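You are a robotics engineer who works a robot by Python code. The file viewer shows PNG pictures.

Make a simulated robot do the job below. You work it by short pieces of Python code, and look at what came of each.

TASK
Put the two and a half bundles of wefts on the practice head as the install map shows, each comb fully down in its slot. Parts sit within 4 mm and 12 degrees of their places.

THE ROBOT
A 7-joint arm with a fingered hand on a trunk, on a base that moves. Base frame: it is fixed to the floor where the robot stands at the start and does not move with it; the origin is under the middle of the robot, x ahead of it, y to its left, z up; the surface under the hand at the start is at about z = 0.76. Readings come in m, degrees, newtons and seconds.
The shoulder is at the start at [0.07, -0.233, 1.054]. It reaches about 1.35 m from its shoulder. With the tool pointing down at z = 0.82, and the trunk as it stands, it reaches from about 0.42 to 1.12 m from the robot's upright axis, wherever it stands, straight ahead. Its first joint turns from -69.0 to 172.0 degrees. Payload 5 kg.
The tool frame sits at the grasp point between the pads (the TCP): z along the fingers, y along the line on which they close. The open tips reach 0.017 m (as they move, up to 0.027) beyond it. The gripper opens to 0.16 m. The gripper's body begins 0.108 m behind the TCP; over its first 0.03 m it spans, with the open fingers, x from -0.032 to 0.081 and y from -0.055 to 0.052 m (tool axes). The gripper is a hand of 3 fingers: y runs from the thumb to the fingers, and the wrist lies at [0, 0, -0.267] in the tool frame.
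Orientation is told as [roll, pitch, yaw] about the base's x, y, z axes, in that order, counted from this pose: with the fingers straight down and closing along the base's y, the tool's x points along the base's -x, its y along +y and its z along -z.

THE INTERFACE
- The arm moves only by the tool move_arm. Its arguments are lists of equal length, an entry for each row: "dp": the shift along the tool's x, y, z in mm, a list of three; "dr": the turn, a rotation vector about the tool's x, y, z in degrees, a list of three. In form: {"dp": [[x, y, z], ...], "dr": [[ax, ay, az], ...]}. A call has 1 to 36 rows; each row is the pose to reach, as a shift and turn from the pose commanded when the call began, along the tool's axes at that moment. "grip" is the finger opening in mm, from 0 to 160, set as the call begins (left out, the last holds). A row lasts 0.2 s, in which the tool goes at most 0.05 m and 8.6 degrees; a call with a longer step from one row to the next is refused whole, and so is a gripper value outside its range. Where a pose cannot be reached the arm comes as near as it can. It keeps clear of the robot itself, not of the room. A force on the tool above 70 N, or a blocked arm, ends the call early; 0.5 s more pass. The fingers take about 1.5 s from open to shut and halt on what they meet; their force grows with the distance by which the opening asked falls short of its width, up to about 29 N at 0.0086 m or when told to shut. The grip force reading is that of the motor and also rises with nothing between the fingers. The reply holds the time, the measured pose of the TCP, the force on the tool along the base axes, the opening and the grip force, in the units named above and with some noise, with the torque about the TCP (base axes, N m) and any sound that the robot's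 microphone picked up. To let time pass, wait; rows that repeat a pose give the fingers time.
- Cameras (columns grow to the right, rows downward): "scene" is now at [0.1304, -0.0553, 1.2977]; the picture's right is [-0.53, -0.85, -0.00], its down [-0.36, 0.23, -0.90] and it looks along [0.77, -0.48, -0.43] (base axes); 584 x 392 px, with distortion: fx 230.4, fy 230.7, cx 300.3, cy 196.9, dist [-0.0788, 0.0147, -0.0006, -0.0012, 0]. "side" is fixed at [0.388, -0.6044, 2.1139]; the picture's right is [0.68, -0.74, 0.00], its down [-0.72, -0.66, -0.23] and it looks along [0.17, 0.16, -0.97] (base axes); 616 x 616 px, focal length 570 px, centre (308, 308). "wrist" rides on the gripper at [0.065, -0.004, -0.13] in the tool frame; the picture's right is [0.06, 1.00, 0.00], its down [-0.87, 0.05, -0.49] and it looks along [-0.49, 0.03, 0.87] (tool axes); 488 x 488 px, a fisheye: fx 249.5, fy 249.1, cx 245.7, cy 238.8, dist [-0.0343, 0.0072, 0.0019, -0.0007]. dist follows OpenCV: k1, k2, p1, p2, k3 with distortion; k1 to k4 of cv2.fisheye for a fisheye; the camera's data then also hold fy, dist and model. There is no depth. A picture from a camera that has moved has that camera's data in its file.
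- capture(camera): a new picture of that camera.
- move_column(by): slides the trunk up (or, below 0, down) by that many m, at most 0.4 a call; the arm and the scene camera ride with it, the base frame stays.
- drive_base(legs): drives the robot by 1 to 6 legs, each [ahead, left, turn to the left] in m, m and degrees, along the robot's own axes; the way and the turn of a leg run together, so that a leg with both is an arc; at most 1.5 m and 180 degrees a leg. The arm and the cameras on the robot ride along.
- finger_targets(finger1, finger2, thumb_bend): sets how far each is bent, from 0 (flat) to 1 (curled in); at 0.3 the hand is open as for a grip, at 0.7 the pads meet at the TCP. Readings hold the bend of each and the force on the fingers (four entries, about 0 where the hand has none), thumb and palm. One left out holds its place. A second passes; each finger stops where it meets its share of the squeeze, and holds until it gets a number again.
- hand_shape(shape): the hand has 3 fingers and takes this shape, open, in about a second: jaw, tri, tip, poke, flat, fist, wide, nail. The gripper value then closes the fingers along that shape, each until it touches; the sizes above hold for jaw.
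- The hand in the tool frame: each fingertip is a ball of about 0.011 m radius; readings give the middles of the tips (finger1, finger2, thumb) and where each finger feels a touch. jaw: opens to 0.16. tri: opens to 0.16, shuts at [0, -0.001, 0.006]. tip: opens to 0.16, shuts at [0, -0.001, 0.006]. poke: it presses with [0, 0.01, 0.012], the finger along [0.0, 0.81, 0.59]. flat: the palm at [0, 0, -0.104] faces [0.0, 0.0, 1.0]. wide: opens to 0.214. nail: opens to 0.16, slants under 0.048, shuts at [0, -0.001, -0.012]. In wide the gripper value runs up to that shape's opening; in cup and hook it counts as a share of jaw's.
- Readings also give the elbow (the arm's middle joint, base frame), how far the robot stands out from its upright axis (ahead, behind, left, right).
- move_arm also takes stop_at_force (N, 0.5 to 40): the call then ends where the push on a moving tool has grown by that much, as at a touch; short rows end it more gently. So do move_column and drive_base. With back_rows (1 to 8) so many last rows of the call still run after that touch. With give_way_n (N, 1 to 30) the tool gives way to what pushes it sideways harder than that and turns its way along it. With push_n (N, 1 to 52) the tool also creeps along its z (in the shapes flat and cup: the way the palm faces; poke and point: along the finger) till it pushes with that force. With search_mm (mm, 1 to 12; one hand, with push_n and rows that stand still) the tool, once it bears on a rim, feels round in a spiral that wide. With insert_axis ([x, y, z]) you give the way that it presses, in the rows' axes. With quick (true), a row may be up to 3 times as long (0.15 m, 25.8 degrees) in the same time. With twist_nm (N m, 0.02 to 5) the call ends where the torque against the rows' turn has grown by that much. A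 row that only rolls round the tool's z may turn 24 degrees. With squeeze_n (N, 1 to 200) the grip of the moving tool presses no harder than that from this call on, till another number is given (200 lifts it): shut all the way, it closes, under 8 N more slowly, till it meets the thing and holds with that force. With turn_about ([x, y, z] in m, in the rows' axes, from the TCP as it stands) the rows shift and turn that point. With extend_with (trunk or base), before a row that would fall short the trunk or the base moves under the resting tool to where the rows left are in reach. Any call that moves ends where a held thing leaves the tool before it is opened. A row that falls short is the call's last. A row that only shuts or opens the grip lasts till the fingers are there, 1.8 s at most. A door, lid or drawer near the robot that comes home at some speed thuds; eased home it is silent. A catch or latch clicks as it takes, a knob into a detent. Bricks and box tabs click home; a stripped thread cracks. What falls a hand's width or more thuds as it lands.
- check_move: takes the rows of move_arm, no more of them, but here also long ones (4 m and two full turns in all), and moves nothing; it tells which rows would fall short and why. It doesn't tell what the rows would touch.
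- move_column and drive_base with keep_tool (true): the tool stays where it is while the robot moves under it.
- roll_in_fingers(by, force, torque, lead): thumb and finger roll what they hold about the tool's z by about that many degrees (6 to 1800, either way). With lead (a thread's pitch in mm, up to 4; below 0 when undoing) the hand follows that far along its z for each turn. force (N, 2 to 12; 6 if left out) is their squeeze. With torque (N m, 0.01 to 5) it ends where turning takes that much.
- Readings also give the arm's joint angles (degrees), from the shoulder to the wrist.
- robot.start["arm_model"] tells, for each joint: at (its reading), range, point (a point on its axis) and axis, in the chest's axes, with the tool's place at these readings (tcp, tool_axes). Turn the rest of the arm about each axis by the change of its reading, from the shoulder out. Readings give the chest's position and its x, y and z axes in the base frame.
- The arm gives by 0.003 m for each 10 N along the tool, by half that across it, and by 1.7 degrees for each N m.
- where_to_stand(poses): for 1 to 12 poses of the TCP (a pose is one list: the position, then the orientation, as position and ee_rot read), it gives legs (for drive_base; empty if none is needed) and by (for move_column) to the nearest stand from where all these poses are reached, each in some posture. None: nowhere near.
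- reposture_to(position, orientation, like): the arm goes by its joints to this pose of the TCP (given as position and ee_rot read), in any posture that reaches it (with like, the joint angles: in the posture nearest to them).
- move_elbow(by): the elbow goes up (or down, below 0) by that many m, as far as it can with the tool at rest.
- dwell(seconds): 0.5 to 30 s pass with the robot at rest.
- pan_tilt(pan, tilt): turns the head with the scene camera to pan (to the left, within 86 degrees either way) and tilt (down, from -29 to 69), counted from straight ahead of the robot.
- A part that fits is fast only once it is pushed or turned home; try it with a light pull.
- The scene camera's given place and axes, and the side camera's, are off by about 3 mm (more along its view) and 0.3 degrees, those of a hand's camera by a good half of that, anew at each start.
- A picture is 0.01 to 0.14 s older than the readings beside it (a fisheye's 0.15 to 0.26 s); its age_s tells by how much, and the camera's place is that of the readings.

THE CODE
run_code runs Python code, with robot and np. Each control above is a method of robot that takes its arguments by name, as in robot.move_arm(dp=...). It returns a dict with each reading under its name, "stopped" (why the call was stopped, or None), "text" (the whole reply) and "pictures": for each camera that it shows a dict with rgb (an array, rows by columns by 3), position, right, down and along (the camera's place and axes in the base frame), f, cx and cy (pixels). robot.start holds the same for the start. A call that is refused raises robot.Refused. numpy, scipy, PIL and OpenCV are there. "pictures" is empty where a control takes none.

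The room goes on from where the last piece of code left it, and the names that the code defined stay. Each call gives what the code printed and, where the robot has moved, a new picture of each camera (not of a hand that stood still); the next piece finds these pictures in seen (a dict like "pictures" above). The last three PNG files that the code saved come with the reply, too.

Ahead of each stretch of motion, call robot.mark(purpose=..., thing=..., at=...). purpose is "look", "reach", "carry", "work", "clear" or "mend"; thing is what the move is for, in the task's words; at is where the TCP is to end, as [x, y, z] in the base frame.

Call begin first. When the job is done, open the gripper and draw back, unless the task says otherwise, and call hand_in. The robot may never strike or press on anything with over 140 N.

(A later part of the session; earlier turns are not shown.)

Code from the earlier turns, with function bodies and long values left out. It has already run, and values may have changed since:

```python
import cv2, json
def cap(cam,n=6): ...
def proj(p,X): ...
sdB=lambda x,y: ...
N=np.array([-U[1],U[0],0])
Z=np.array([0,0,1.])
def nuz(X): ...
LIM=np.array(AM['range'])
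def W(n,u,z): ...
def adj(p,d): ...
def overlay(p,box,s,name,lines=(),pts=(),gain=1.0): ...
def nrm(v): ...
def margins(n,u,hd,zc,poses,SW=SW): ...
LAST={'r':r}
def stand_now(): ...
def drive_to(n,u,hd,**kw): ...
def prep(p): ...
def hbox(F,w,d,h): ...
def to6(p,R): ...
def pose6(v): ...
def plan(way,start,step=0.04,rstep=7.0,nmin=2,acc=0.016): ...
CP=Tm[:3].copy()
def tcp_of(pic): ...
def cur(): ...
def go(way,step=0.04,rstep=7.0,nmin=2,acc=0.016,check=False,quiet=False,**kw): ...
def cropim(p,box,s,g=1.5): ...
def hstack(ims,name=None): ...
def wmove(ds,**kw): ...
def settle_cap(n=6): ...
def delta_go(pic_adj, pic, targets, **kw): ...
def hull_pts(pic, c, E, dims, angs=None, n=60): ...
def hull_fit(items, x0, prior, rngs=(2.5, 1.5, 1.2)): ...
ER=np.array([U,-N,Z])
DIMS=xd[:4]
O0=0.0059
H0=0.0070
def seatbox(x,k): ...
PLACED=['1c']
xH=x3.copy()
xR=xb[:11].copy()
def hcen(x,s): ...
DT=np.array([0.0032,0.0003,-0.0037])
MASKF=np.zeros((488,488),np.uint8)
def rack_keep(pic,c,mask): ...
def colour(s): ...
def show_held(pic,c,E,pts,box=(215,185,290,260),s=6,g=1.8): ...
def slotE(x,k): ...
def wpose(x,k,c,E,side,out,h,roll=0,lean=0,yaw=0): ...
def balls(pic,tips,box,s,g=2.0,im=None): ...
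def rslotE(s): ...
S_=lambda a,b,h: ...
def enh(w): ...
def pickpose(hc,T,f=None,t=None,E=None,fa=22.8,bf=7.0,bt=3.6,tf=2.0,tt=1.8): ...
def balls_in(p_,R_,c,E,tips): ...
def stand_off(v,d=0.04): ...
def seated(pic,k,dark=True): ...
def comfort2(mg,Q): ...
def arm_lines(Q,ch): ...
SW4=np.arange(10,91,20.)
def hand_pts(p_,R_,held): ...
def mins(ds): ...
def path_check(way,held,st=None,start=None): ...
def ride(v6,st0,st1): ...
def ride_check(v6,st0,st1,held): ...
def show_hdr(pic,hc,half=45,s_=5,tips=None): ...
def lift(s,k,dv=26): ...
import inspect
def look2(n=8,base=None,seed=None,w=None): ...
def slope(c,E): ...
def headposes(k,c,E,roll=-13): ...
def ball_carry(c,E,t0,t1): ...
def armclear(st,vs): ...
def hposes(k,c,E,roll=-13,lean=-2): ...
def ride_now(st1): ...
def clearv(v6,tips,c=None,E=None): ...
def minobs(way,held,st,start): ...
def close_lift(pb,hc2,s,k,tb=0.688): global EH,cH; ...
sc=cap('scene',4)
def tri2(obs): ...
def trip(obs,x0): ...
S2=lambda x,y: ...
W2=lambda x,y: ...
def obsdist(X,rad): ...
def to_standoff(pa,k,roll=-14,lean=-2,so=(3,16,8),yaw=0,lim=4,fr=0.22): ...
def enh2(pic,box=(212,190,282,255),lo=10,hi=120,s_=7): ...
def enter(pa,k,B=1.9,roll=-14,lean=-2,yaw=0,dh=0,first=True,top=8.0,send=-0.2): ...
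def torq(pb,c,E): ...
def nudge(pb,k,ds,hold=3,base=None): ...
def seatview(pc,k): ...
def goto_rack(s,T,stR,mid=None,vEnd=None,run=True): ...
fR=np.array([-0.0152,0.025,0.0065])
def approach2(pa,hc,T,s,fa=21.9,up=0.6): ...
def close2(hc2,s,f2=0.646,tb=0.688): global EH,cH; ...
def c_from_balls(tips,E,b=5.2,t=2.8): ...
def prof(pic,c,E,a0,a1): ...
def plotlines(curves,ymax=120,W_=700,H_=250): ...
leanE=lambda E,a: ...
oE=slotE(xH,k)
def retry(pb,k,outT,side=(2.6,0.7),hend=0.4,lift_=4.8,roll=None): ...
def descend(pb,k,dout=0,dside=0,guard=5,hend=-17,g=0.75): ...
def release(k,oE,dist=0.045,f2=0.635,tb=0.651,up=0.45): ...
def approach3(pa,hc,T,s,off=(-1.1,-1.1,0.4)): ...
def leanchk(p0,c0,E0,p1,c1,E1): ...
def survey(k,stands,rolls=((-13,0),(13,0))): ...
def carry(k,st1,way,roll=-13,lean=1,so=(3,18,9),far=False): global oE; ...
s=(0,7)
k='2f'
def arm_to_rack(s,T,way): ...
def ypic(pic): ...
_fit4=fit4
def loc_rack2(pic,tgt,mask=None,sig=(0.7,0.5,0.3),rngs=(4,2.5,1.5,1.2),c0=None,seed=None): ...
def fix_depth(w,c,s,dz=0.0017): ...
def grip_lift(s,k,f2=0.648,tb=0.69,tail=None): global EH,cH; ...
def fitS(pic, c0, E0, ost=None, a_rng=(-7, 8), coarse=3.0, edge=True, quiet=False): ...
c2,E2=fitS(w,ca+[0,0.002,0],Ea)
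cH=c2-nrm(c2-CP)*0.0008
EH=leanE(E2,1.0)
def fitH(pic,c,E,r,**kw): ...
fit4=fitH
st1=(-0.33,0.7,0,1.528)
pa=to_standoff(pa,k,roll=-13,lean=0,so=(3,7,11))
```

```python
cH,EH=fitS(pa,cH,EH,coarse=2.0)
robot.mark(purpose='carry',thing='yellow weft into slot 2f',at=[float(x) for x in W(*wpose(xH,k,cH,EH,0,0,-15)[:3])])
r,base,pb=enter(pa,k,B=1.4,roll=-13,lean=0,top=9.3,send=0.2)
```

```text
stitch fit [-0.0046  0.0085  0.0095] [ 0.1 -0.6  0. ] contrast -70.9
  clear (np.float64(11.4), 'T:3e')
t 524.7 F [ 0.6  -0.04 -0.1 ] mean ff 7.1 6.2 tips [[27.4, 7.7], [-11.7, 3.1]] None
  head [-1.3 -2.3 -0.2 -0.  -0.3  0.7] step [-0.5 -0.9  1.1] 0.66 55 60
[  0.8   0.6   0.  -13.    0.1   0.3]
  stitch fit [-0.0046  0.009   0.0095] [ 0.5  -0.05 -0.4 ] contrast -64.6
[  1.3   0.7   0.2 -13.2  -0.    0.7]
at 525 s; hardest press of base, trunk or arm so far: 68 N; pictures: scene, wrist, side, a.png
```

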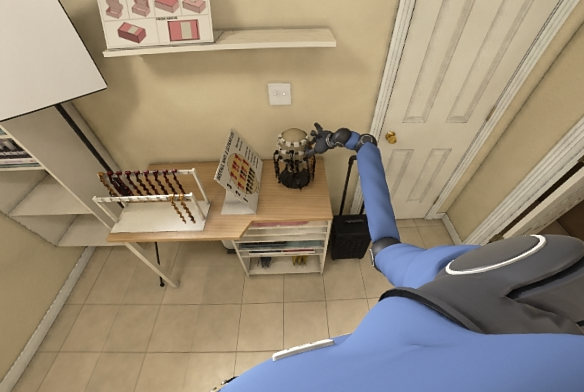

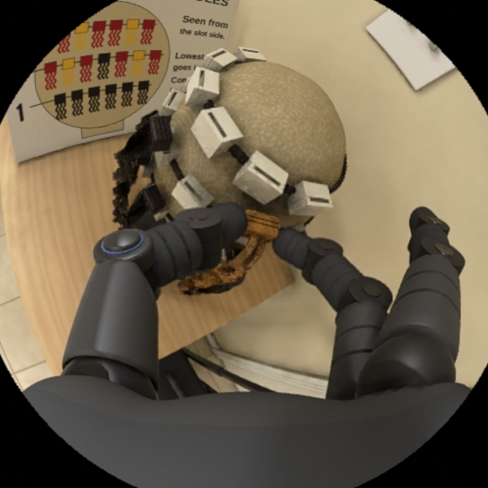

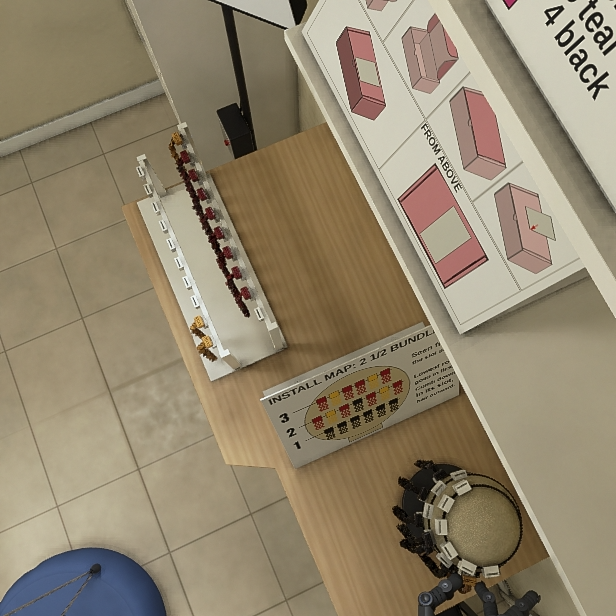

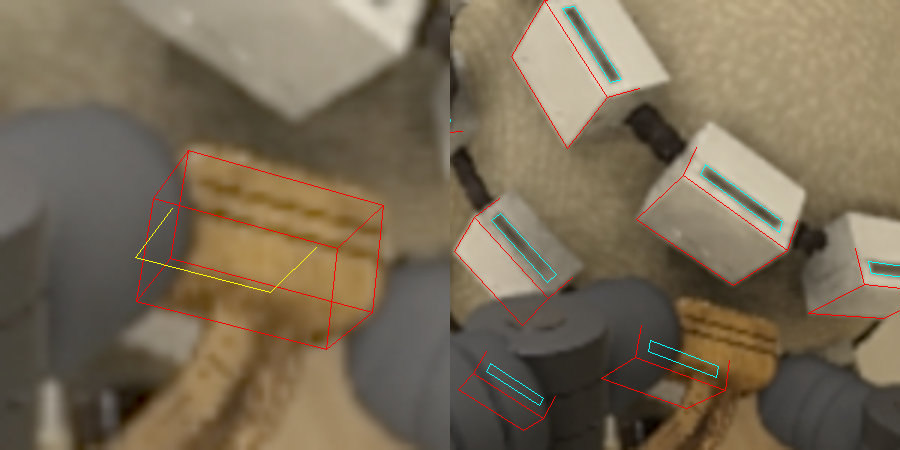

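```python
r,base,pc=descend(pb,k,dout=0.3,dside=0.2,guard=5.5)
```

```text
final roll, lean -2.0 -1.9
  clear (np.float64(6.0), '2:2f')
t 527.5 F [0.85 0.72 2.1 ]  ff 7.1 6.9 tips [[27.4, 7.7], [-10.0, 3.0]] stopped in row 11: the force on the tool changed by as much as was asked; the commanded pose now lies on the row's line, as far along as the tool got
  head [-1.7 -1.9 -1.1  0.1 -0.5  0.7] step [-0.5  0.4 -0.9] 0.59 67 67
[  0.3   1.3 -13.8  -2.2  -2.   -0.2]
at 529 s; hardest press of base, trunk or arm so far: 68 N; pictures: scene, wrist, side, a.png
```

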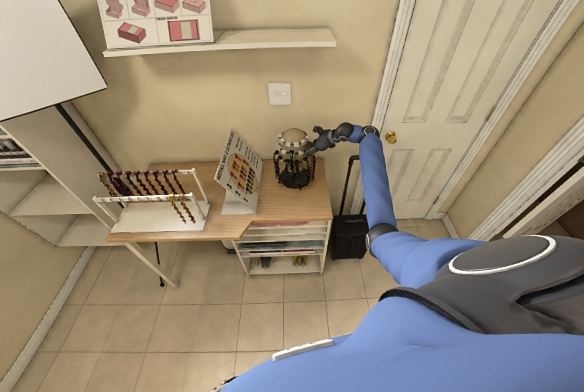

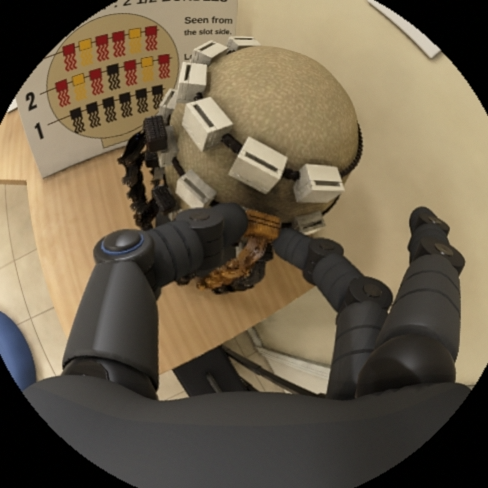

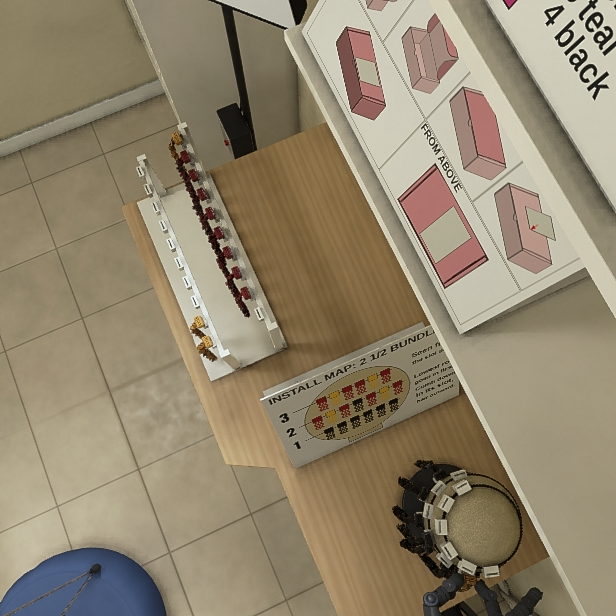

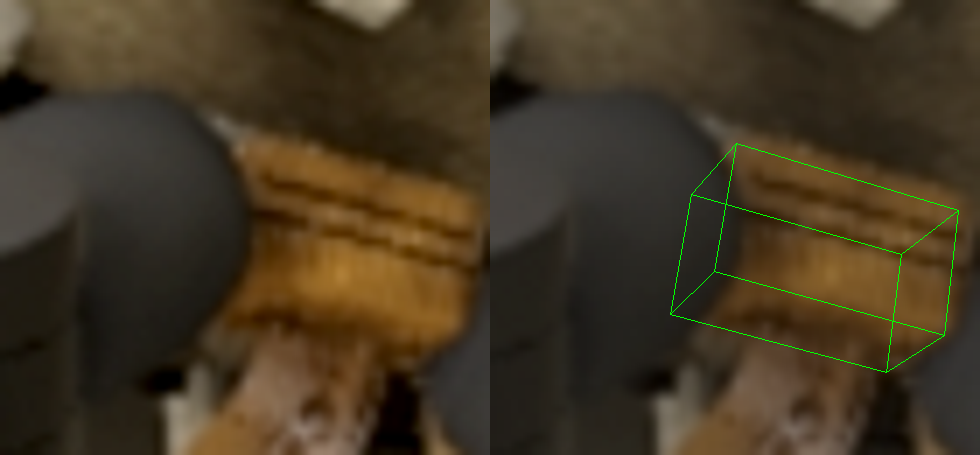

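```python
r=release(k,oE,f2=0.633); PLACED.append(k)
pb=look2(10,MASKF)
def seated2(pic,k,col):
    o_,E_=slotE(xH,k); uv=proj(pic,o_+np.array([0,O0,H0])@E_)[0].astype(int)
    if col=='Y': seated(ypic(pic),k)
    else: seated(pic,k)
    return overlay(pic,(uv[0]-35,uv[1]-30,uv[0]+35,uv[1]+40),5,None,seatbox(xH,k),gain=1.2 if col=='Y' else 1.7)
seated2(pb,k,'Y').save('a.png')
s=(1,0); k='2b'
for T in (52,56,60):
    vG=pickpose(hcen(xR,s),T); vO=stand_off(vG); vU=np.r_[vG[0]-0.03,vG[1]+0.02,1.23,vG[3:]]
    print(T,vG.round(3),mins([obsdist(*hand_pts(*pose6(v),False)) for v in (vO,vG)]))
    for st in [(-0.33,-0.66,-15),(-0.33,-0.66,0),(-0.25,-0.66,0),(-0.2,-0.66,0),(-0.25,-0.55,0),(-0.25,-0.55,-15)]:
        print('  ',st,armclear(st+(1.528,),[vO,vG]),'|| up',armclear(st+(1.528,),[vU,vU]))
```

```text
open [0.0, 6.3, 0.1, 0.0, 0.0, 0.0] [[-0.015, 0.0245, 0.0075], [0.0004, -0.0188, 0.0035]]
t 531.2 nuz [0.7187 0.7676 1.0544] F [0.1, 0.5, 0.9] w 0.1231 ff 0.1 q [26.2, 24.2, 19.0, 83.5, -74.2, -43.8, 107.5] stop None
  head [-1.5 -2.2 -1.   0.  -0.4  0.7] step [ 0.2 -0.4  0.1] 0.51 76 78
  seat 2f [-1.6  0.6  4.3] 1.65 58
52 [  0.587  -0.276   1.043  -5.713  51.463 -22.034] {'rackF': 54, 'rackB': -13}
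   (-0.33, -0.66, -15)  19 rackF190 |  32 rackF190 |  31 rackF190 |  15 rackF190 || up -17 rackF333 |  -4 rackB368 |  -6 rackB368 |  -1 rackB368
   (-0.33, -0.66, 0)  17 rackF190 |  27 rackF190 |  27 rackF190 |  18 rackF190 || up -23 rackF324 |  -8 rackF366 |  -7 rackB368 |  -2 rackB368
   (-0.25, -0.66, 0)  13 rackF190 |  19 rackF190 |  19 rackF190 |  18 rackF190 || up -31 rackF302 | -15 rackF350 |  -1 rackB368 |   1 rackB368
   (-0.2, -0.66, 0)  10 rackF190 |  14 rackF190 |  14 rackF190 |  14 rackF190 || up -34 rackF289 | -19 rackF340 |  -3 rackB368 |   4 rackB368
   (-0.25, -0.55, 0)   9 rackF186 |  15 rackF190 |  15 rackF190 |  15 rackF190 || up -46 rackF279 | -31 rackF310 | -16 rackF358 |  -1 rackB368
   (-0.25, -0.55, -15)  12 rackF184 |  20 rackF189 |  20 rackF189 |  12 rackF189 || up -48 rackF289 | -30 rackF316 | -15 rackF361 |   0 rackB367
56 [  0.587  -0.276   1.043  -5.633  55.433 -21.932] {'rackF': 51, 'rackB': -13}
   (-0.33, -0.66, -15)  17 rackF180 |  31 rackF180 |  31 rackF180 |  26 rackF180 || up  -3 rackF336 |   8 rackB361 |   2 rackB361 |  -7 rackB361
   (-0.33, -0.66, 0)  15 rackF180 |  27 rackF180 |  26 rackF180 |  26 rackF180 || up -11 rackF328 |   2 rackB362 |   1 rackB362 |  -5 rackB362
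   (-0.25, -0.66, 0)  10 rackF180 |  19 rackF180 |  18 rackF180 |  18 rackF180 || up -21 rackF309 |  -7 rackF353 |  -5 rackB362 |  -6 rackB362
   (-0.2, -0.66, 0)   6 rackF180 |  14 rackF180 |  14 rackF180 |  14 rackF180 || up -25 rackF298 | -11 rackF346 |  -6 rackB361 |  -5 rackB361
   (-0.25, -0.55, 0)   7 rackF180 |  15 rackF180 |  15 rackF180 |  15 rackF180 || up -35 rackF288 | -22 rackF317 |  -9 rackB360 |   6 rackB361
   (-0.25, -0.55, -15)  12 rackF179 |  20 rackF179 |  20 rackF179 |  20 rackF179 || up -33 rackF296 | -20 rackF321 |  -8 rackB360 |   6 rackB361
60 [  0.586  -0.277   1.043  -5.566  59.405 -21.841] {'rackF': 47, 'rackB': -13}
   (-0.33, -0.66, -15)  15 rackF170 |  29 rackF170 |  31 rackF170 |  31 rackF170 || up  15 rackF337 |  22 rackF354 |  13 rackF354 |   2 rackF354
   (-0.33, -0.66, 0)  13 rackF170 |  25 rackF170 |  26 rackF170 |  26 rackF170 || up   2 rackF332 |  15 rackB355 |  11 rackB355 |   3 rackB355
   (-0.25, -0.66, 0)   7 rackF170 |  19 rackF170 |  18 rackF170 |  18 rackF170 || up -10 rackF316 |   5 rackF354 |   6 rackF354 |   1 rackF354
   (-0.2, -0.66, 0)   3 rackF170 |  14 rackF170 |  14 rackF170 |  14 rackF170 || up -15 rackF307 |   0 rackF352 |   3 rackF354 |   1 rackF354
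   (-0.25, -0.55, 0)   6 rackF170 |  15 rackF170 |  15 rackF170 |  15 rackF170 || up -19 rackF297 |  -9 rackF323 |   2 rackF354 |   6 rackF354
   (-0.25, -0.55, -15)  11 rackF169 |  20 rackF169 |  20 rackF169 |  20 rackF169 || up -12 rackF302 |  -6 rackF325 |   1 rackF354 |   9 rackF354
at 532 s; hardest press of base, trunk or arm so far: 68 N; pictures: scene, wrist, side, a.png
```

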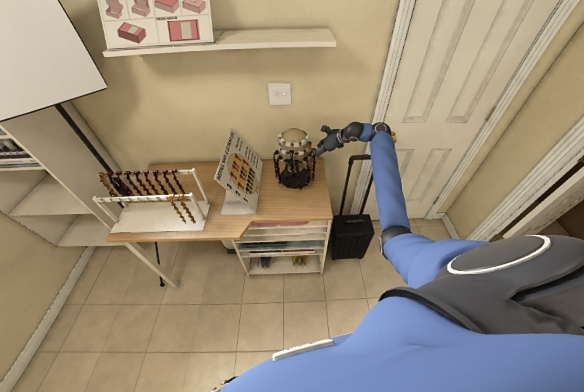

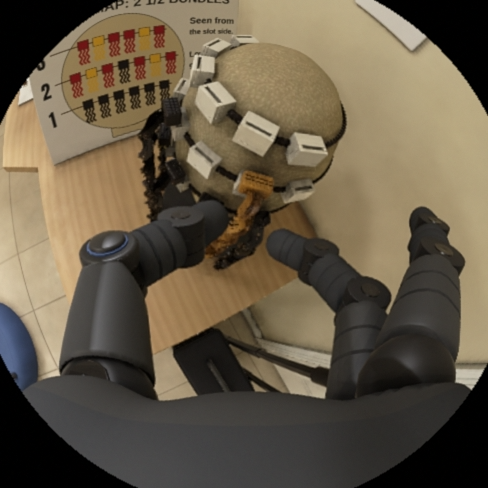

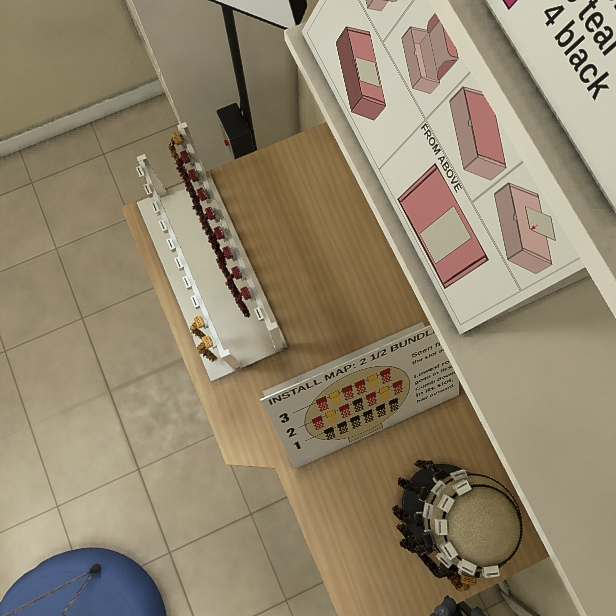

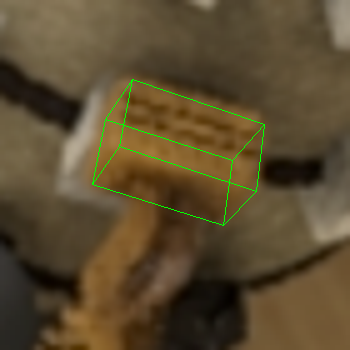

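```python
def bestpose(st,n,u,z,azs=(-30,-20,-10,0),tilts=(56,60,65,70,75),rolls=(-22,)):
    V=[[n,u,z,a,t,ro] for a in azs for t in tilts for ro in rolls]; Q,mg,_,_=margins(*st,[pose6(np.array(v,float)) for v in V],SW4[:3]); cm=comfort2(mg,Q)
    return V,cm
for st in [(-0.35,-0.66,0,1.528),(-0.35,-0.66,-15,1.528)]:
    for n,u,z in [(0.555,-0.27,1.19),(0.50,-0.2,1.19),(0.44,-0.1,1.19),(0.42,0.05,1.15)]:
        V,cm=bestpose(st,n,u,z); print(st[2],(n,u,z)); print(np.round(cm[:,1]).reshape(4,5).astype(int).tolist())
print(LIM)
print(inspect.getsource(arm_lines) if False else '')
```

```text
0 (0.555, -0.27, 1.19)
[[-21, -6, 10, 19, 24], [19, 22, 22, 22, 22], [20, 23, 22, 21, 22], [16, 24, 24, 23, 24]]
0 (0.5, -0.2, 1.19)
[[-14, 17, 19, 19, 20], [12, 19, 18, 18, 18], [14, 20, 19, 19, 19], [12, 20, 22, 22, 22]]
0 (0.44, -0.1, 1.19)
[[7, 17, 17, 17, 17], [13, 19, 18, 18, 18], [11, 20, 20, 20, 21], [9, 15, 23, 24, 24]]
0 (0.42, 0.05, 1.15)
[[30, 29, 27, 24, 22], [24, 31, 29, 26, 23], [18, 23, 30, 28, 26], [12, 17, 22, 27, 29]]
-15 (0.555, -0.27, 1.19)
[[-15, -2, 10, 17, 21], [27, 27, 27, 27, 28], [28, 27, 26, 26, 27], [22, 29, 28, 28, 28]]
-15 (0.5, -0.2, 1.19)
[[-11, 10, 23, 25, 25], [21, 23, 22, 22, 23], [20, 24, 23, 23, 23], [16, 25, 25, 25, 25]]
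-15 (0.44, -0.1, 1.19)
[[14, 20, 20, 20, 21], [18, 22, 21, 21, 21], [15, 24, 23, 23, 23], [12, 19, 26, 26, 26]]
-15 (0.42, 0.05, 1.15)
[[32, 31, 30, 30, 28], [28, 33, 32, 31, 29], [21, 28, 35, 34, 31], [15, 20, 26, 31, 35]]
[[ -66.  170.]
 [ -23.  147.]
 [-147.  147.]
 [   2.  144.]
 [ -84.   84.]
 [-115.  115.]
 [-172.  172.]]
at 532 s; hardest press of base, trunk or arm so far: 68 N; pictures: none, as the robot has not moved
```

```python
T=52; vG=pickpose(hcen(xR,s),T); vO=stand_off(vG); st0=stand_now(); stR=(-0.35,-0.65,0,1.528)
vEnd=np.r_[0.42,vG[1]+0.01,1.085,vG[3],56,vG[5]]; vC=ride(vEnd,stR,st0); print(vC.round(3))
way=[[0.62,0.85,1.08,25,52,-23],vC]; path_check(way,False); ride_check(vC,st0,stR,False); path_check([vO],False,stR,vEnd)
print(min(clearv(v,LAST['r']['fingertips']) for v in plan(way,to6(*cur()))))
robot.mark(purpose='reach',thing='yellow weft on the rack',at=[float(x) for x in W(*vG[:3])])
r=go(way,check=True,step=0.045)
if ride_now(stR)>0.03: r=drive_to(*stR[:3])
sc2=cap('scene',4)
hstack([cropim(sc,(0,60,230,300),2,1.1),cropim(sc2,(240,0,470,300),1.6,1.1)]).save('a.png')
```

```text
[  0.424   1.062   1.085  -6.013  56.    -22.034]
  hand {'head': 31} arm [{}, {}, {}] margin [10. 15. 14. 14. 14.] best 15.0
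  ride hand {} arm {} ends [  0.42   -0.266   1.085  -5.713  56.    -22.034]
  hand {'rackF': 52, 'rackB': -2} arm [{}, {}, {}] margin [11. 15. 15. 15.  4.] best 15.0
(np.float64(38.6), 'T:h2f')
t 534.8 nuz [0.4235 1.0623 1.0863] F [-0.6, -0.2, -0.3] w 0.1234 ff 0.0 q [-14.3, 13.1, 44.8, 130.7, -48.4, -60.1, 121.1] stop None
   rows 14 err [-0.5 -0.8  0.2 -0.   0.  -0.1]
  ride arm (real elbow) {}
t 541.5 nuz [ 0.4251 -0.2694  1.0852] F [-0.6, -0.6, -0.1] w 0.1234 ff 0.1 q [-14.3, 13.0, 44.8, 130.6, -48.2, -60.0, 120.8] stop None
stand [-0.346 -0.654 -0.1    1.527]
at 542 s; hardest press of base, trunk or arm so far: 68 N; pictures: scene, wrist, side, a.png
```

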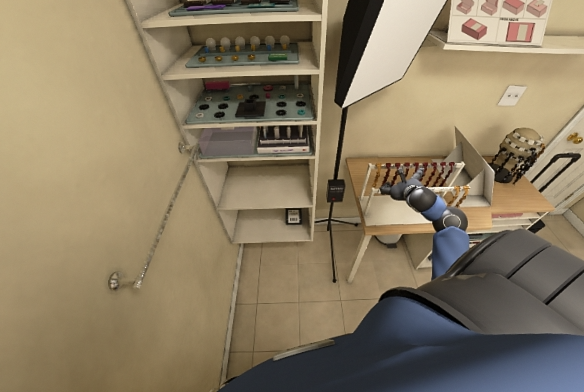

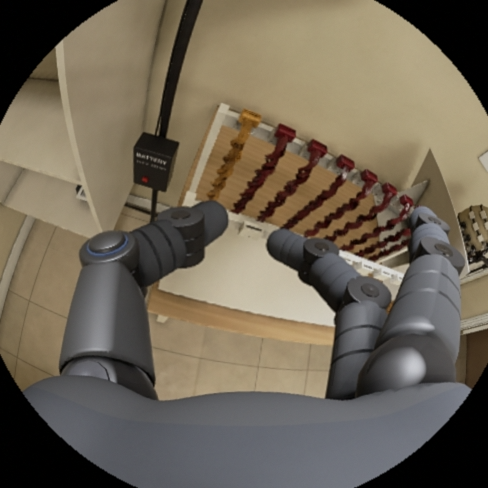

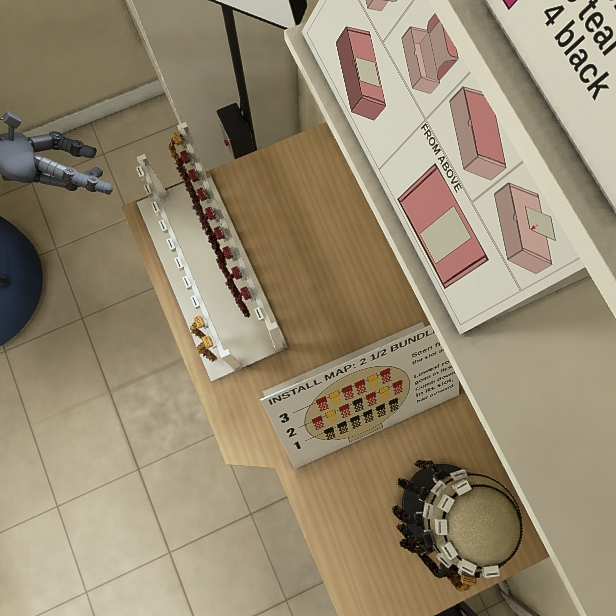

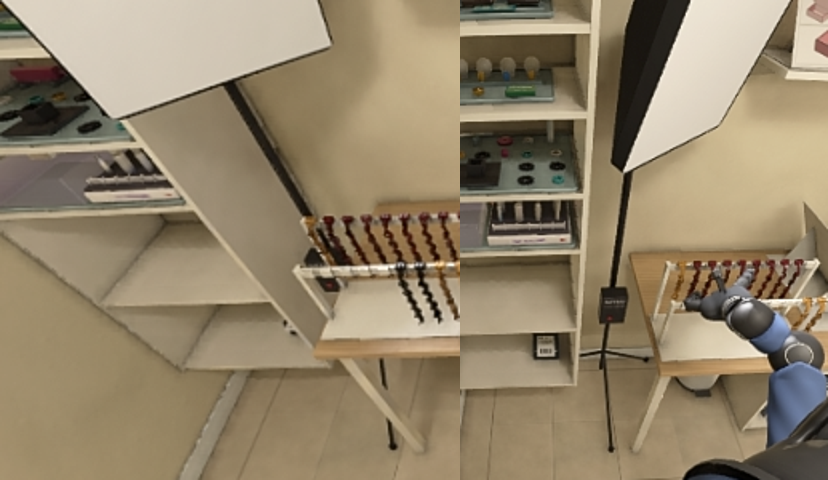

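```python
A_=lambda x,y:(x/2,60+y/2); B_=lambda x,y:(240+(x-460)/1.6,y/1.6)
print('softbox near corner',trip([(sc,A_(119,119)),(sc2,B_(624,172))],W(0.5,-0.4,1.35)))
print('softbox far corner',trip([(sc,A_(331,46)),(sc2,B_(720,125))],W(0.8,-0.2,1.35)))
print('battery',trip([(sc,A_(320,270)),(sc2,B_(613,303))],W(0.7,-0.45,0.8)))
# hair length from the scene camera: bottom of the back wefts
w=settle_cap(6); pa,hc=loc_rack2(w,s,seed=[-1,1.5,2.5,0.2,0.3,0.2])
im=overlay(pa,(190,90,350,240),3,None,[(hcen(xR,(1,j))-N*0.017-Z*0.02,hcen(xR,(1,j))-N*0.017-Z*0.19,(0,255,0)) for j in range(4)],gain=1.2); im.save('a.png')
liftway=lambda vG,du:[np.r_[vG[0]-0.03,vG[1]+0.002,1.11,vG[3],54,vG[5]],np.r_[0.54,vG[1]+0.01,1.175,vG[3]-2,61,vG[5]],np.r_[0.485,vG[1]+0.04,1.195,vG[3]-5,62,vG[5]],np.r_[0.425,vG[1]+0.12,1.185,vG[3]-10,61,vG[5]]]
wy=liftway(vG,0); path_check(wy,True,start=np.r_[vG[0]-0.018,vG[1],vG[2]+0.03,vG[3:]])
for v in wy: X,rad=hand_pts(*pose6(v),False); a=nuz(X); print(a[-1].round(3),a[-2].round(3),a[5].round(3))
```

```text
softbox near corner (array([ 0.563, -0.487,  1.34 ]), array([-0. , -0.9,  0. ,  0.8]))
softbox far corner (array([ 0.835, -0.169,  1.345]), array([-0. , -0.4, -0. ,  0.4]))
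battery (array([ 0.727, -0.425,  0.737]), array([-0. , -0.8,  0. ,  0.8]))
  rack [-4.6  1.1  4.   0.1  0.3  0.1] [-0.1 -0.1 -0. ] 0.88 1
  hand {'rackF': -12, 'rackB': -1} arm [{}, {}, {}] margin [13. 13. 13. 12.  1.] best 13.0
[ 0.486 -0.306  1.238] [ 0.342 -0.296  1.267] [ 0.504 -0.34   1.123]
[ 0.455 -0.303  1.293] [ 0.309 -0.298  1.304] [ 0.489 -0.334  1.18 ]
[ 0.4   -0.277  1.312] [ 0.253 -0.28   1.32 ] [ 0.437 -0.307  1.199]
[ 0.346 -0.204  1.303] [ 0.2   -0.22   1.314] [ 0.384 -0.231  1.19 ]
at 542 s; hardest press of base, trunk or arm so far: 68 N; pictures: a.png
```

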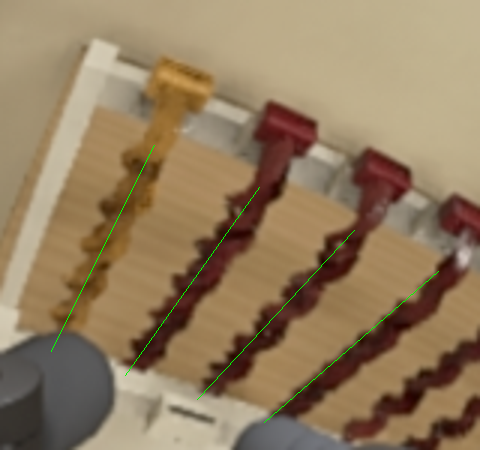

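```python
r=go([vO],check=True)
w=settle_cap(); pa,hc=loc_rack2(w,s,seed=[-2.5,1.2,2.5,0.1,0.3,0.2]); print(nuz(hc).round(4),r['fingertips']); print(balls_in(*tcp_of(pa),hc,ER,r['fingertips'][1:]))
show_hdr(pa,hc,tips=r['fingertips']).save('a.png')
```

```text
t 543.3 nuz [ 0.5496 -0.2779  1.0596] F [0.5, -0.7, -0.1] w 0.1234 ff 0.1 q [-2.8, 19.0, 37.1, 116.2, -44.3, -64.7, 117.0] stop None
   rows 7 err [-2.1  0.4 -0.8  0.2  0.  -0.1]
  rack [-1.5 -0.1  1.6  0.1  0.4  0.1] [ 0.  -0.4 -0.1] 0.82 5
[ 0.5923 -0.2732  1.0372] [[0.0158, 0.115, -0.007], [-0.0151, 0.0247, 0.0057], [-0.0008, -0.0218, 0.0052]]
[array([23.5, 48.2, 20.4]), array([-25. ,  46.6,  17.3])]
at 543 s; hardest press of base, trunk or arm so far: 68 N; pictures: scene, wrist, side, a.png
```

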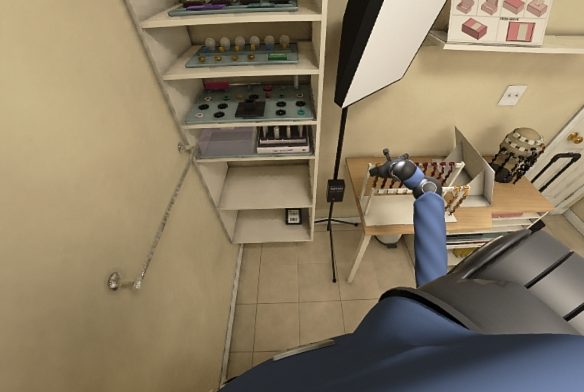

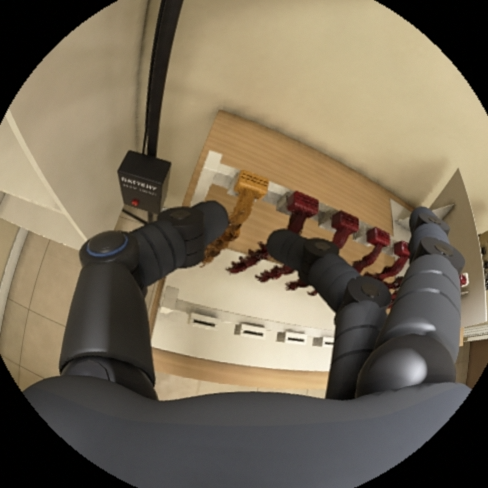

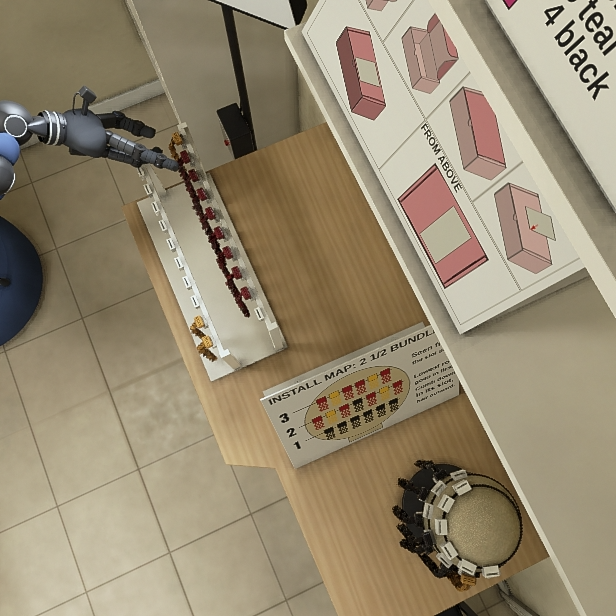

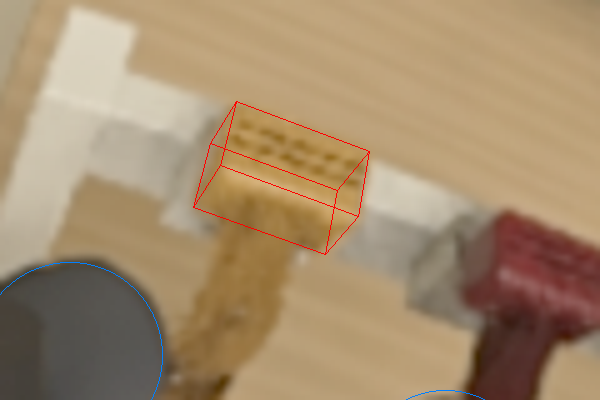

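```python
def pre_fit(s,fR_):
    dk=colour(s)!='Y'; wa=settle_cap(8); r0=dict(LAST['r']); r0['fingertips']=[None,fR_,r0['fingertips'][2]]; E0=ER@tcp_of(adj(wa,np.array([0,0,0,0.1,0.35,0])))[1]
    ca=np.array(fR_)+DT-np.array([21.7,6.8,2.8])*1e-3@E0; Ea=E0; pts=np.zeros((0,2))
    for i in range(2):
        if dk: ca,Ea,pts=_fit4(wa,fix_depth(wa,ca,s),E0,r0,sw=0.3,sang=1.5,sdepth=0.1,rngs=(4,3,2,1.2))
        else: ca,Ea=fitS(wa,fix_depth(wa,ca,s),E0,coarse=3.5)
    ca=fix_depth(wa,ca,s); print('  balls',balls_in(np.zeros(3),np.eye(3),ca,Ea,r0['fingertips'][1:]))
    im=show_held(wa,ca,Ea,pts,g=1.5 if dk else 1.0); balls(wa,r0['fingertips'],(215,185,290,260),6,im=im).save('a.png')
    return wa,ca,Ea,im
def approach4(pa,hc,T,s,fR_,off=(-1.0,-1.2,0.3)):
    vG=pickpose(hc+np.array(off)*1e-3@ER,T,f=fR_,bf=6.3,bt=3.6,tf=1.5,tt=2.3,fa=21.9)
    r=delta_go(pa,None,[stand_off(vG,0.015),vG],step=0.014,acc=0.012); print('  ff',r['finger forces'])
    return pre_fit(s,fR_)
pre=approach4(pa,hc,T,s,fR)
```

```text
t 544.8 nuz [ 0.5897 -0.2788  1.0451] F [-1.4, 2.4, 0.1] w 0.1234 ff 1.2 q [-0.9, 20.8, 34.2, 110.7, -38.7, -61.6, 113.9] stop None
  ff [0.0, 2.8, 0.0, 0.0, 0.1, 0.0]
  stitch fit [-0.0036  0.0058  0.0118] [ 0.4  -1.25 -1.  ] contrast -61.8
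  stitch fit [-0.004   0.0058  0.0125] [ 0.  0. -1.] contrast -61.8
  balls [array([20.3,  9.9,  5.2]), array([-28.6,   8.4,   4.3])]
at 545 s; hardest press of base, trunk or arm so far: 68 N; pictures: scene, wrist, side, a.png
```

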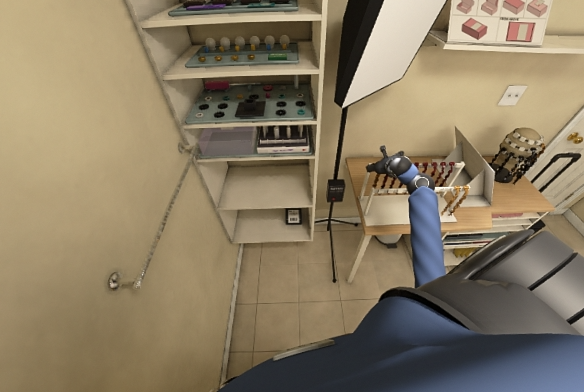

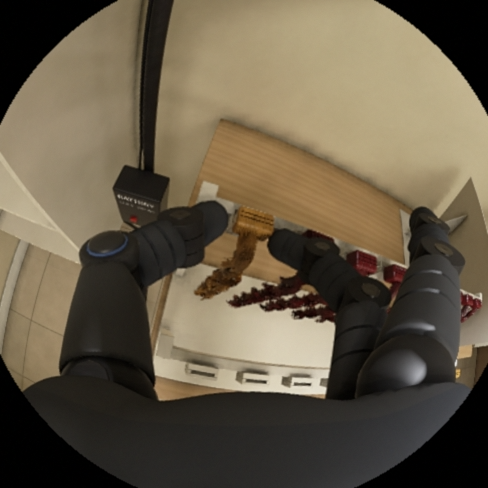

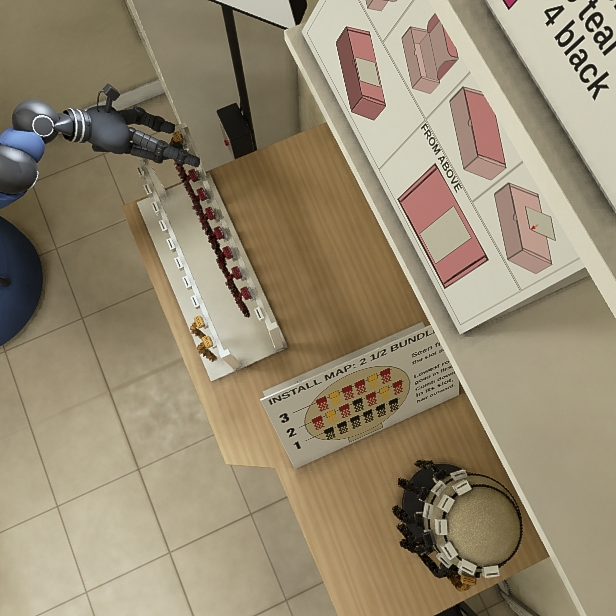

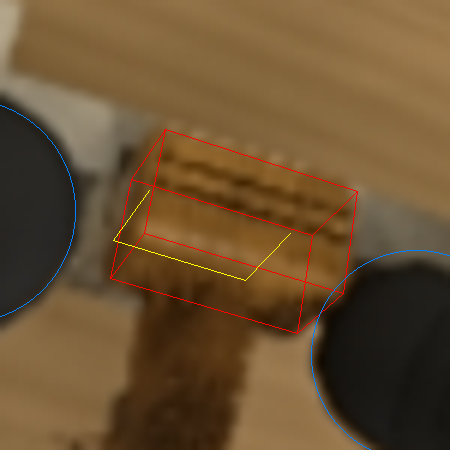

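```python
r=wmove([S_(0.6,-1.2,-0.9),S_(1.0,-2.9,-2.3)]); print(r['finger forces'])
pre=pre_fit(s,fR)
```

```text
t 546.3 nuz [ 0.591  -0.2798  1.0433] F [-5.5, 3.8, 4.8] w 0.1234 ff 4.2 q [-0.9, 21.1, 33.6, 110.4, -37.3, -61.5, 113.2] stop None
[0.1, 8.1, 0.1, 0.1, 0.0, 0.0]
  stitch fit [-0.0033  0.0053  0.0108] [ 0.   -1.05 -1.  ] contrast -65.1
  stitch fit [-0.0035  0.0053  0.0113] [ 0.  0. -1.] contrast -65.2
  balls [array([21. ,  9.2,  4.4]), array([-28. ,   7.5,   3.2])]
at 546 s; hardest press of base, trunk or arm so far: 68 N; pictures: scene, wrist, side, a.png
```

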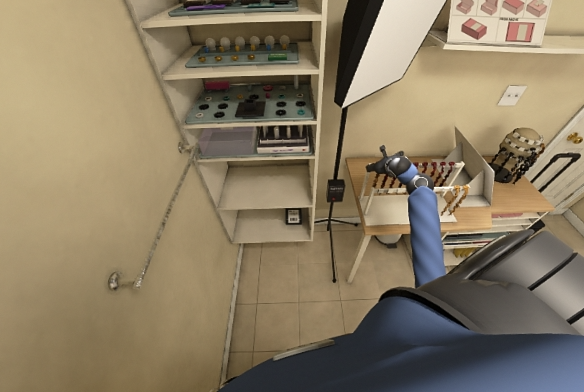

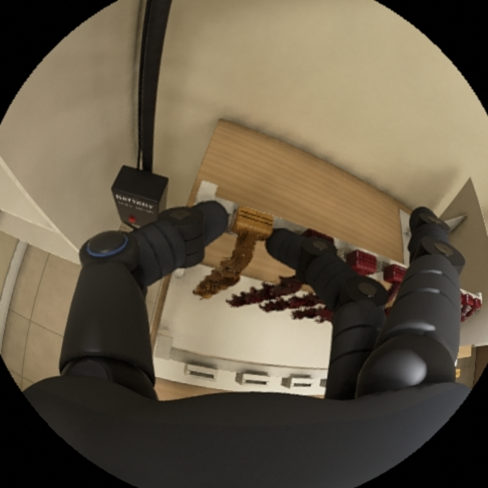

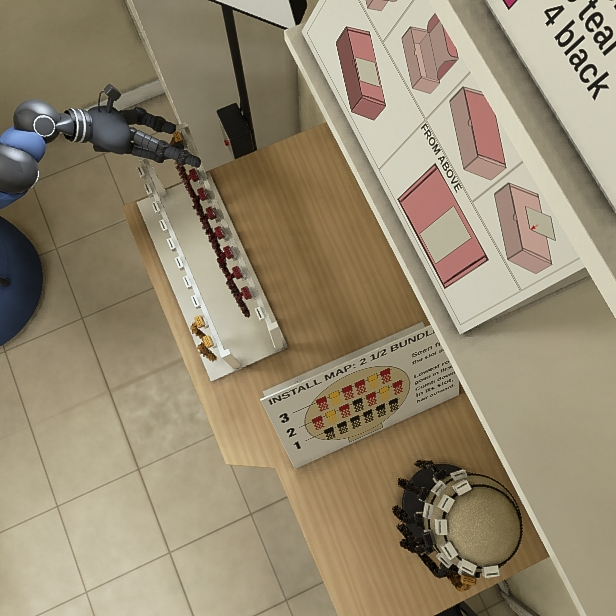

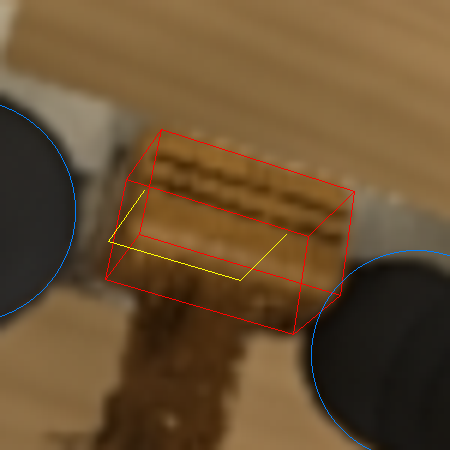

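```python
r=LAST['r']; wa,ca,Ea,_=pre
print(r['touch'],r['fingertips'],r['ft_torque'])
print('touch in header frame',(Ea@(np.array(r['touch'][1])+DT-ca)*1e3).round(1))
pq,_=loc_rack2(wa,s,c0=hc,sig=(1,0.7,0.3),seed=[-1.5,0,1.2,0.1,0.4,0.1]); print(balls_in(*tcp_of(pq),_,ER,[fR,r['fingertips'][2]]))
L_=sum([hbox(lambda a,o_,h,c=hcen(xR,(1,j)):c+np.array([a,o_,h+0.0063])@ER,0.0217,0.0122,0.0126) for j in range(4)],[])
hstack([cropim(wa,(225,195,385,295),3.5,2.0),overlay(pq,(225,195,385,295),3.5,None,L_,gain=2.0)]).save('a.png')
```

```text
[None, [-0.0133, 0.033, 0.0063], None] [[0.0158, 0.115, -0.007], [-0.0154, 0.0227, 0.0065], [-0.0008, -0.0218, 0.0052]] [-0.12, 0.11, -0.19]
touch in header frame [28.   7.2  8.1]
  rack [-1.9  1.5  3.4  0.3  0.3 -0. ] [ 0.2 -0.1 -0. ] 1.14 1
[array([20.8,  4.7,  6.3]), array([-28.1,   3.7,   4.9])]
at 546 s; hardest press of base, trunk or arm so far: 68 N; pictures: a.png
```

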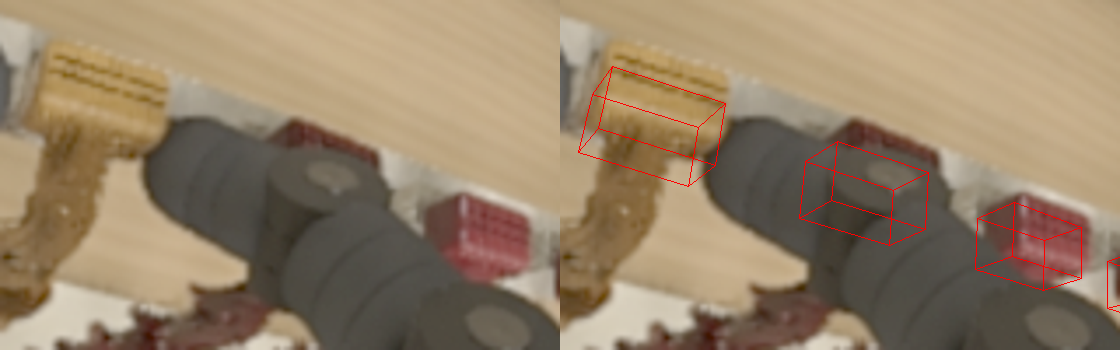

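```python
wa=cap('wrist',12)
p_,R_=tcp_of(wa); d0=(hc-(p_+R_@ca))*1e3; print('seed',d0.round(1))
def rack_all(pic,seed,use,sigp=3):
    pic=adj(pic,np.array(seed,float)); img=prep(pic); imgY=prep(ypic(pic)); items=[]
    for s_ in use:
        c=hcen(xR,s_); kp_=rack_keep(pic,c,MASKF)
        items.append((imgY if colour(s_)=='Y' else img,lambda x,c=c:hull_pts(adj(pic,x[:6]),c,ER,DIMS),kp_,5,True))
    x,f,Ms=hull_fit(items,np.zeros(6),lambda x:np.r_[x[:3]/sigp,x[3:6]/0.3],rngs=(3,2,1.2)); print((x+seed).round(1),round(np.std(f.fun),2),[len(m) for m in Ms]); return adj(pic,x)
for dz in (-2,0,2):
    vd=R_@nrm(ca-CP); sd_=np.r_[d0+vd*dz,0.1,0.35,0]
    pq=rack_all(wa,sd_,[(1,0),(1,2),(1,3)]); print(balls_in(*tcp_of(pq),hcen(xR,s),ER,[fR,r['fingertips'][2]]))
L_=sum([hbox(lambda a,o_,h,c=hcen(xR,(1,j)):c+np.array([a,o_,h+0.0063])@ER,0.0217,0.0122,0.0126) for j in range(4)],[])
for j in range(4):
    o_,E_=rslotE((0,j)); q=[o_+np.array(a)*1e-3@E_ for a in [(-9.6,-1.45,0),(9.6,-1.45,0),(9.6,1.45,0),(-9.6,1.45,0)]]; L_+=[(q[i],q[(i+1)%4],(0,255,255)) for i in range(4)]
overlay(pq,(175,195,425,395),3.2,None,L_,gain=1.5).save('a.png')
```

```text
seed [-6.6  3.9  1.1]
[-7.   1.9 -0.4  0.1  0.1  1. ] 1.32 [51, 28, 11]
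[array([21.9,  7.4,  2.7]), array([-27.1,   7.3,   1.2])]
[-6.9  1.9 -0.5  0.1  0.1  1. ] 1.32 [50, 28, 11]
[array([21.9,  7.4,  2.7]), array([-27.1,   7.3,   1.1])]
[-6.8  1.8 -0.7  0.   0.2  1. ] 1.24 [49, 28, 11]
[array([22. ,  7.2,  2.4]), array([-26.9,   7.1,   0.9])]
at 546 s; hardest press of base, trunk or arm so far: 68 N; pictures: a.png
```

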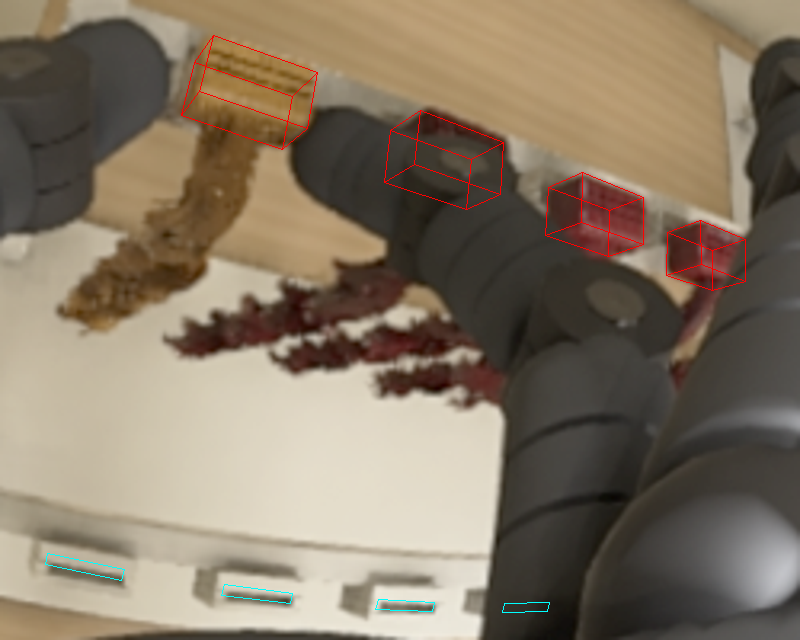

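```python
sd=cap('side',10)
def shiftimg(A,B,box):
    a=A['rgb'][box[1]:box[3],box[0]:box[2]].astype(np.float32).mean(2); b=B['rgb'][box[1]:box[3],box[0]:box[2]].astype(np.float32).mean(2)
    M=np.eye(2,3,dtype=np.float32); cc,M=cv2.findTransformECC(a,b,M,cv2.MOTION_TRANSLATION,(3,100,1e-5),None,1); return M[:,2].round(2),round(cc,3)
for nm,bx in [('rack right end',(245,300,295,362)),('rack front right',(208,345,240,385)),('map',(262,385,300,440)),('table corner',(300,115,335,150)),('head base',(404,462,440,490))]:
    print(nm,shiftimg(sdB,sd,bx))
hstack([cropim(sdB,(125,110,305,390),2,1),cropim(sd,(125,110,305,390),2,1)]).save('a.png')
```

```text
Traceback (most recent call last):
  File "code292", line 6, in <module>
    print(nm,shiftimg(sdB,sd,bx))
             ~~~~~~~~^^^^^^^^^^^
  File "code292", line 3, in shiftimg
    a=A['rgb'][box[1]:box[3],box[0]:box[2]].astype(np.float32).mean(2); b=B['rgb'][box[1]:box[3],box[0]:box[2]].astype(np.float32).mean(2)
      ~^^^^^^^
TypeError: 'function' object is not subscriptable
at 546 s; hardest press of base, trunk or arm so far: 68 N; pictures: none, as the robot has not moved
```

```python
sd0=robot.start['pictures']['side']
for nm,bx in [('rack right end',(245,300,295,362)),('rack front right',(214,350,240,385)),('map',(262,385,300,440)),('table corner',(300,115,335,150)),('rack left',(135,150,165,200))]:
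    try: print(nm,shiftimg(sd0,sd,bx))
    except Exception as e: print(nm,'fail')
hstack([cropim(sd0,(125,110,305,390),2,1),cropim(sd,(125,110,305,390),2,1)]).save('a.png')
```

```text
rack right end (array([ 0.42, -0.2 ], dtype=float32), 0.947)
rack front right (array([ 0.15, -0.17], dtype=float32), 0.957)
map (array([-5.88,  1.17], dtype=float32), 0.231)
table corner (array([ 0.  , -0.03], dtype=float32), 0.999)
rack left fail
at 546 s; hardest press of base, trunk or arm so far: 68 N; pictures: a.png
```

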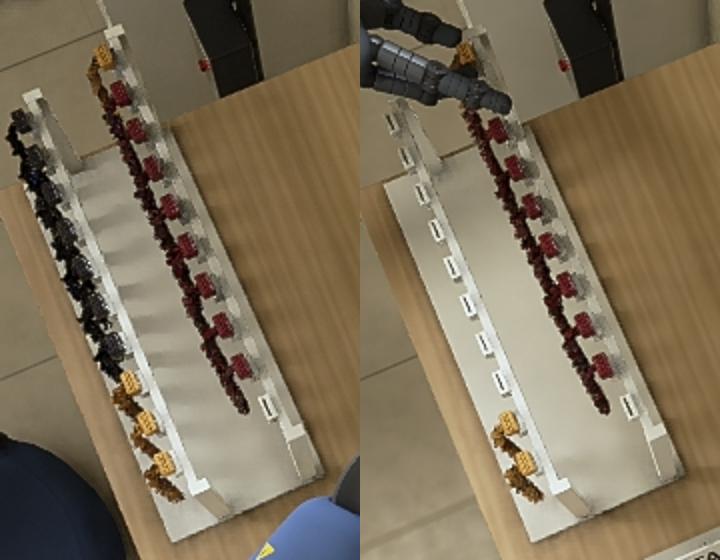

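```python
for nm,bx in [('left back post',(177,118,194,134)),('reds 3-4',(195,186,222,222)),('reds 6-8',(220,245,255,300)),('plate left edge',(160,180,178,192)),('right post',(262,320,290,352))]:
    try: print(nm,shiftimg(sd0,sd,bx))
    except Exception as e: print(nm,'fail')
hstack([cropim(sd0,(165,115,225,215),5,1),cropim(sd,(165,115,225,215),5,1)]).save('a.png')
```

```text
left back post fail
reds 3-4 (array([ 0.48, -0.19], dtype=float32), 0.903)
reds 6-8 (array([ 0.49, -0.26], dtype=float32), 0.929)
plate left edge (array([0.09, 0.06], dtype=float32), 0.699)
right post (array([ 0.35, -0.18], dtype=float32), 0.958)
at 546 s; hardest press of base, trunk or arm so far: 68 N; pictures: a.png
```

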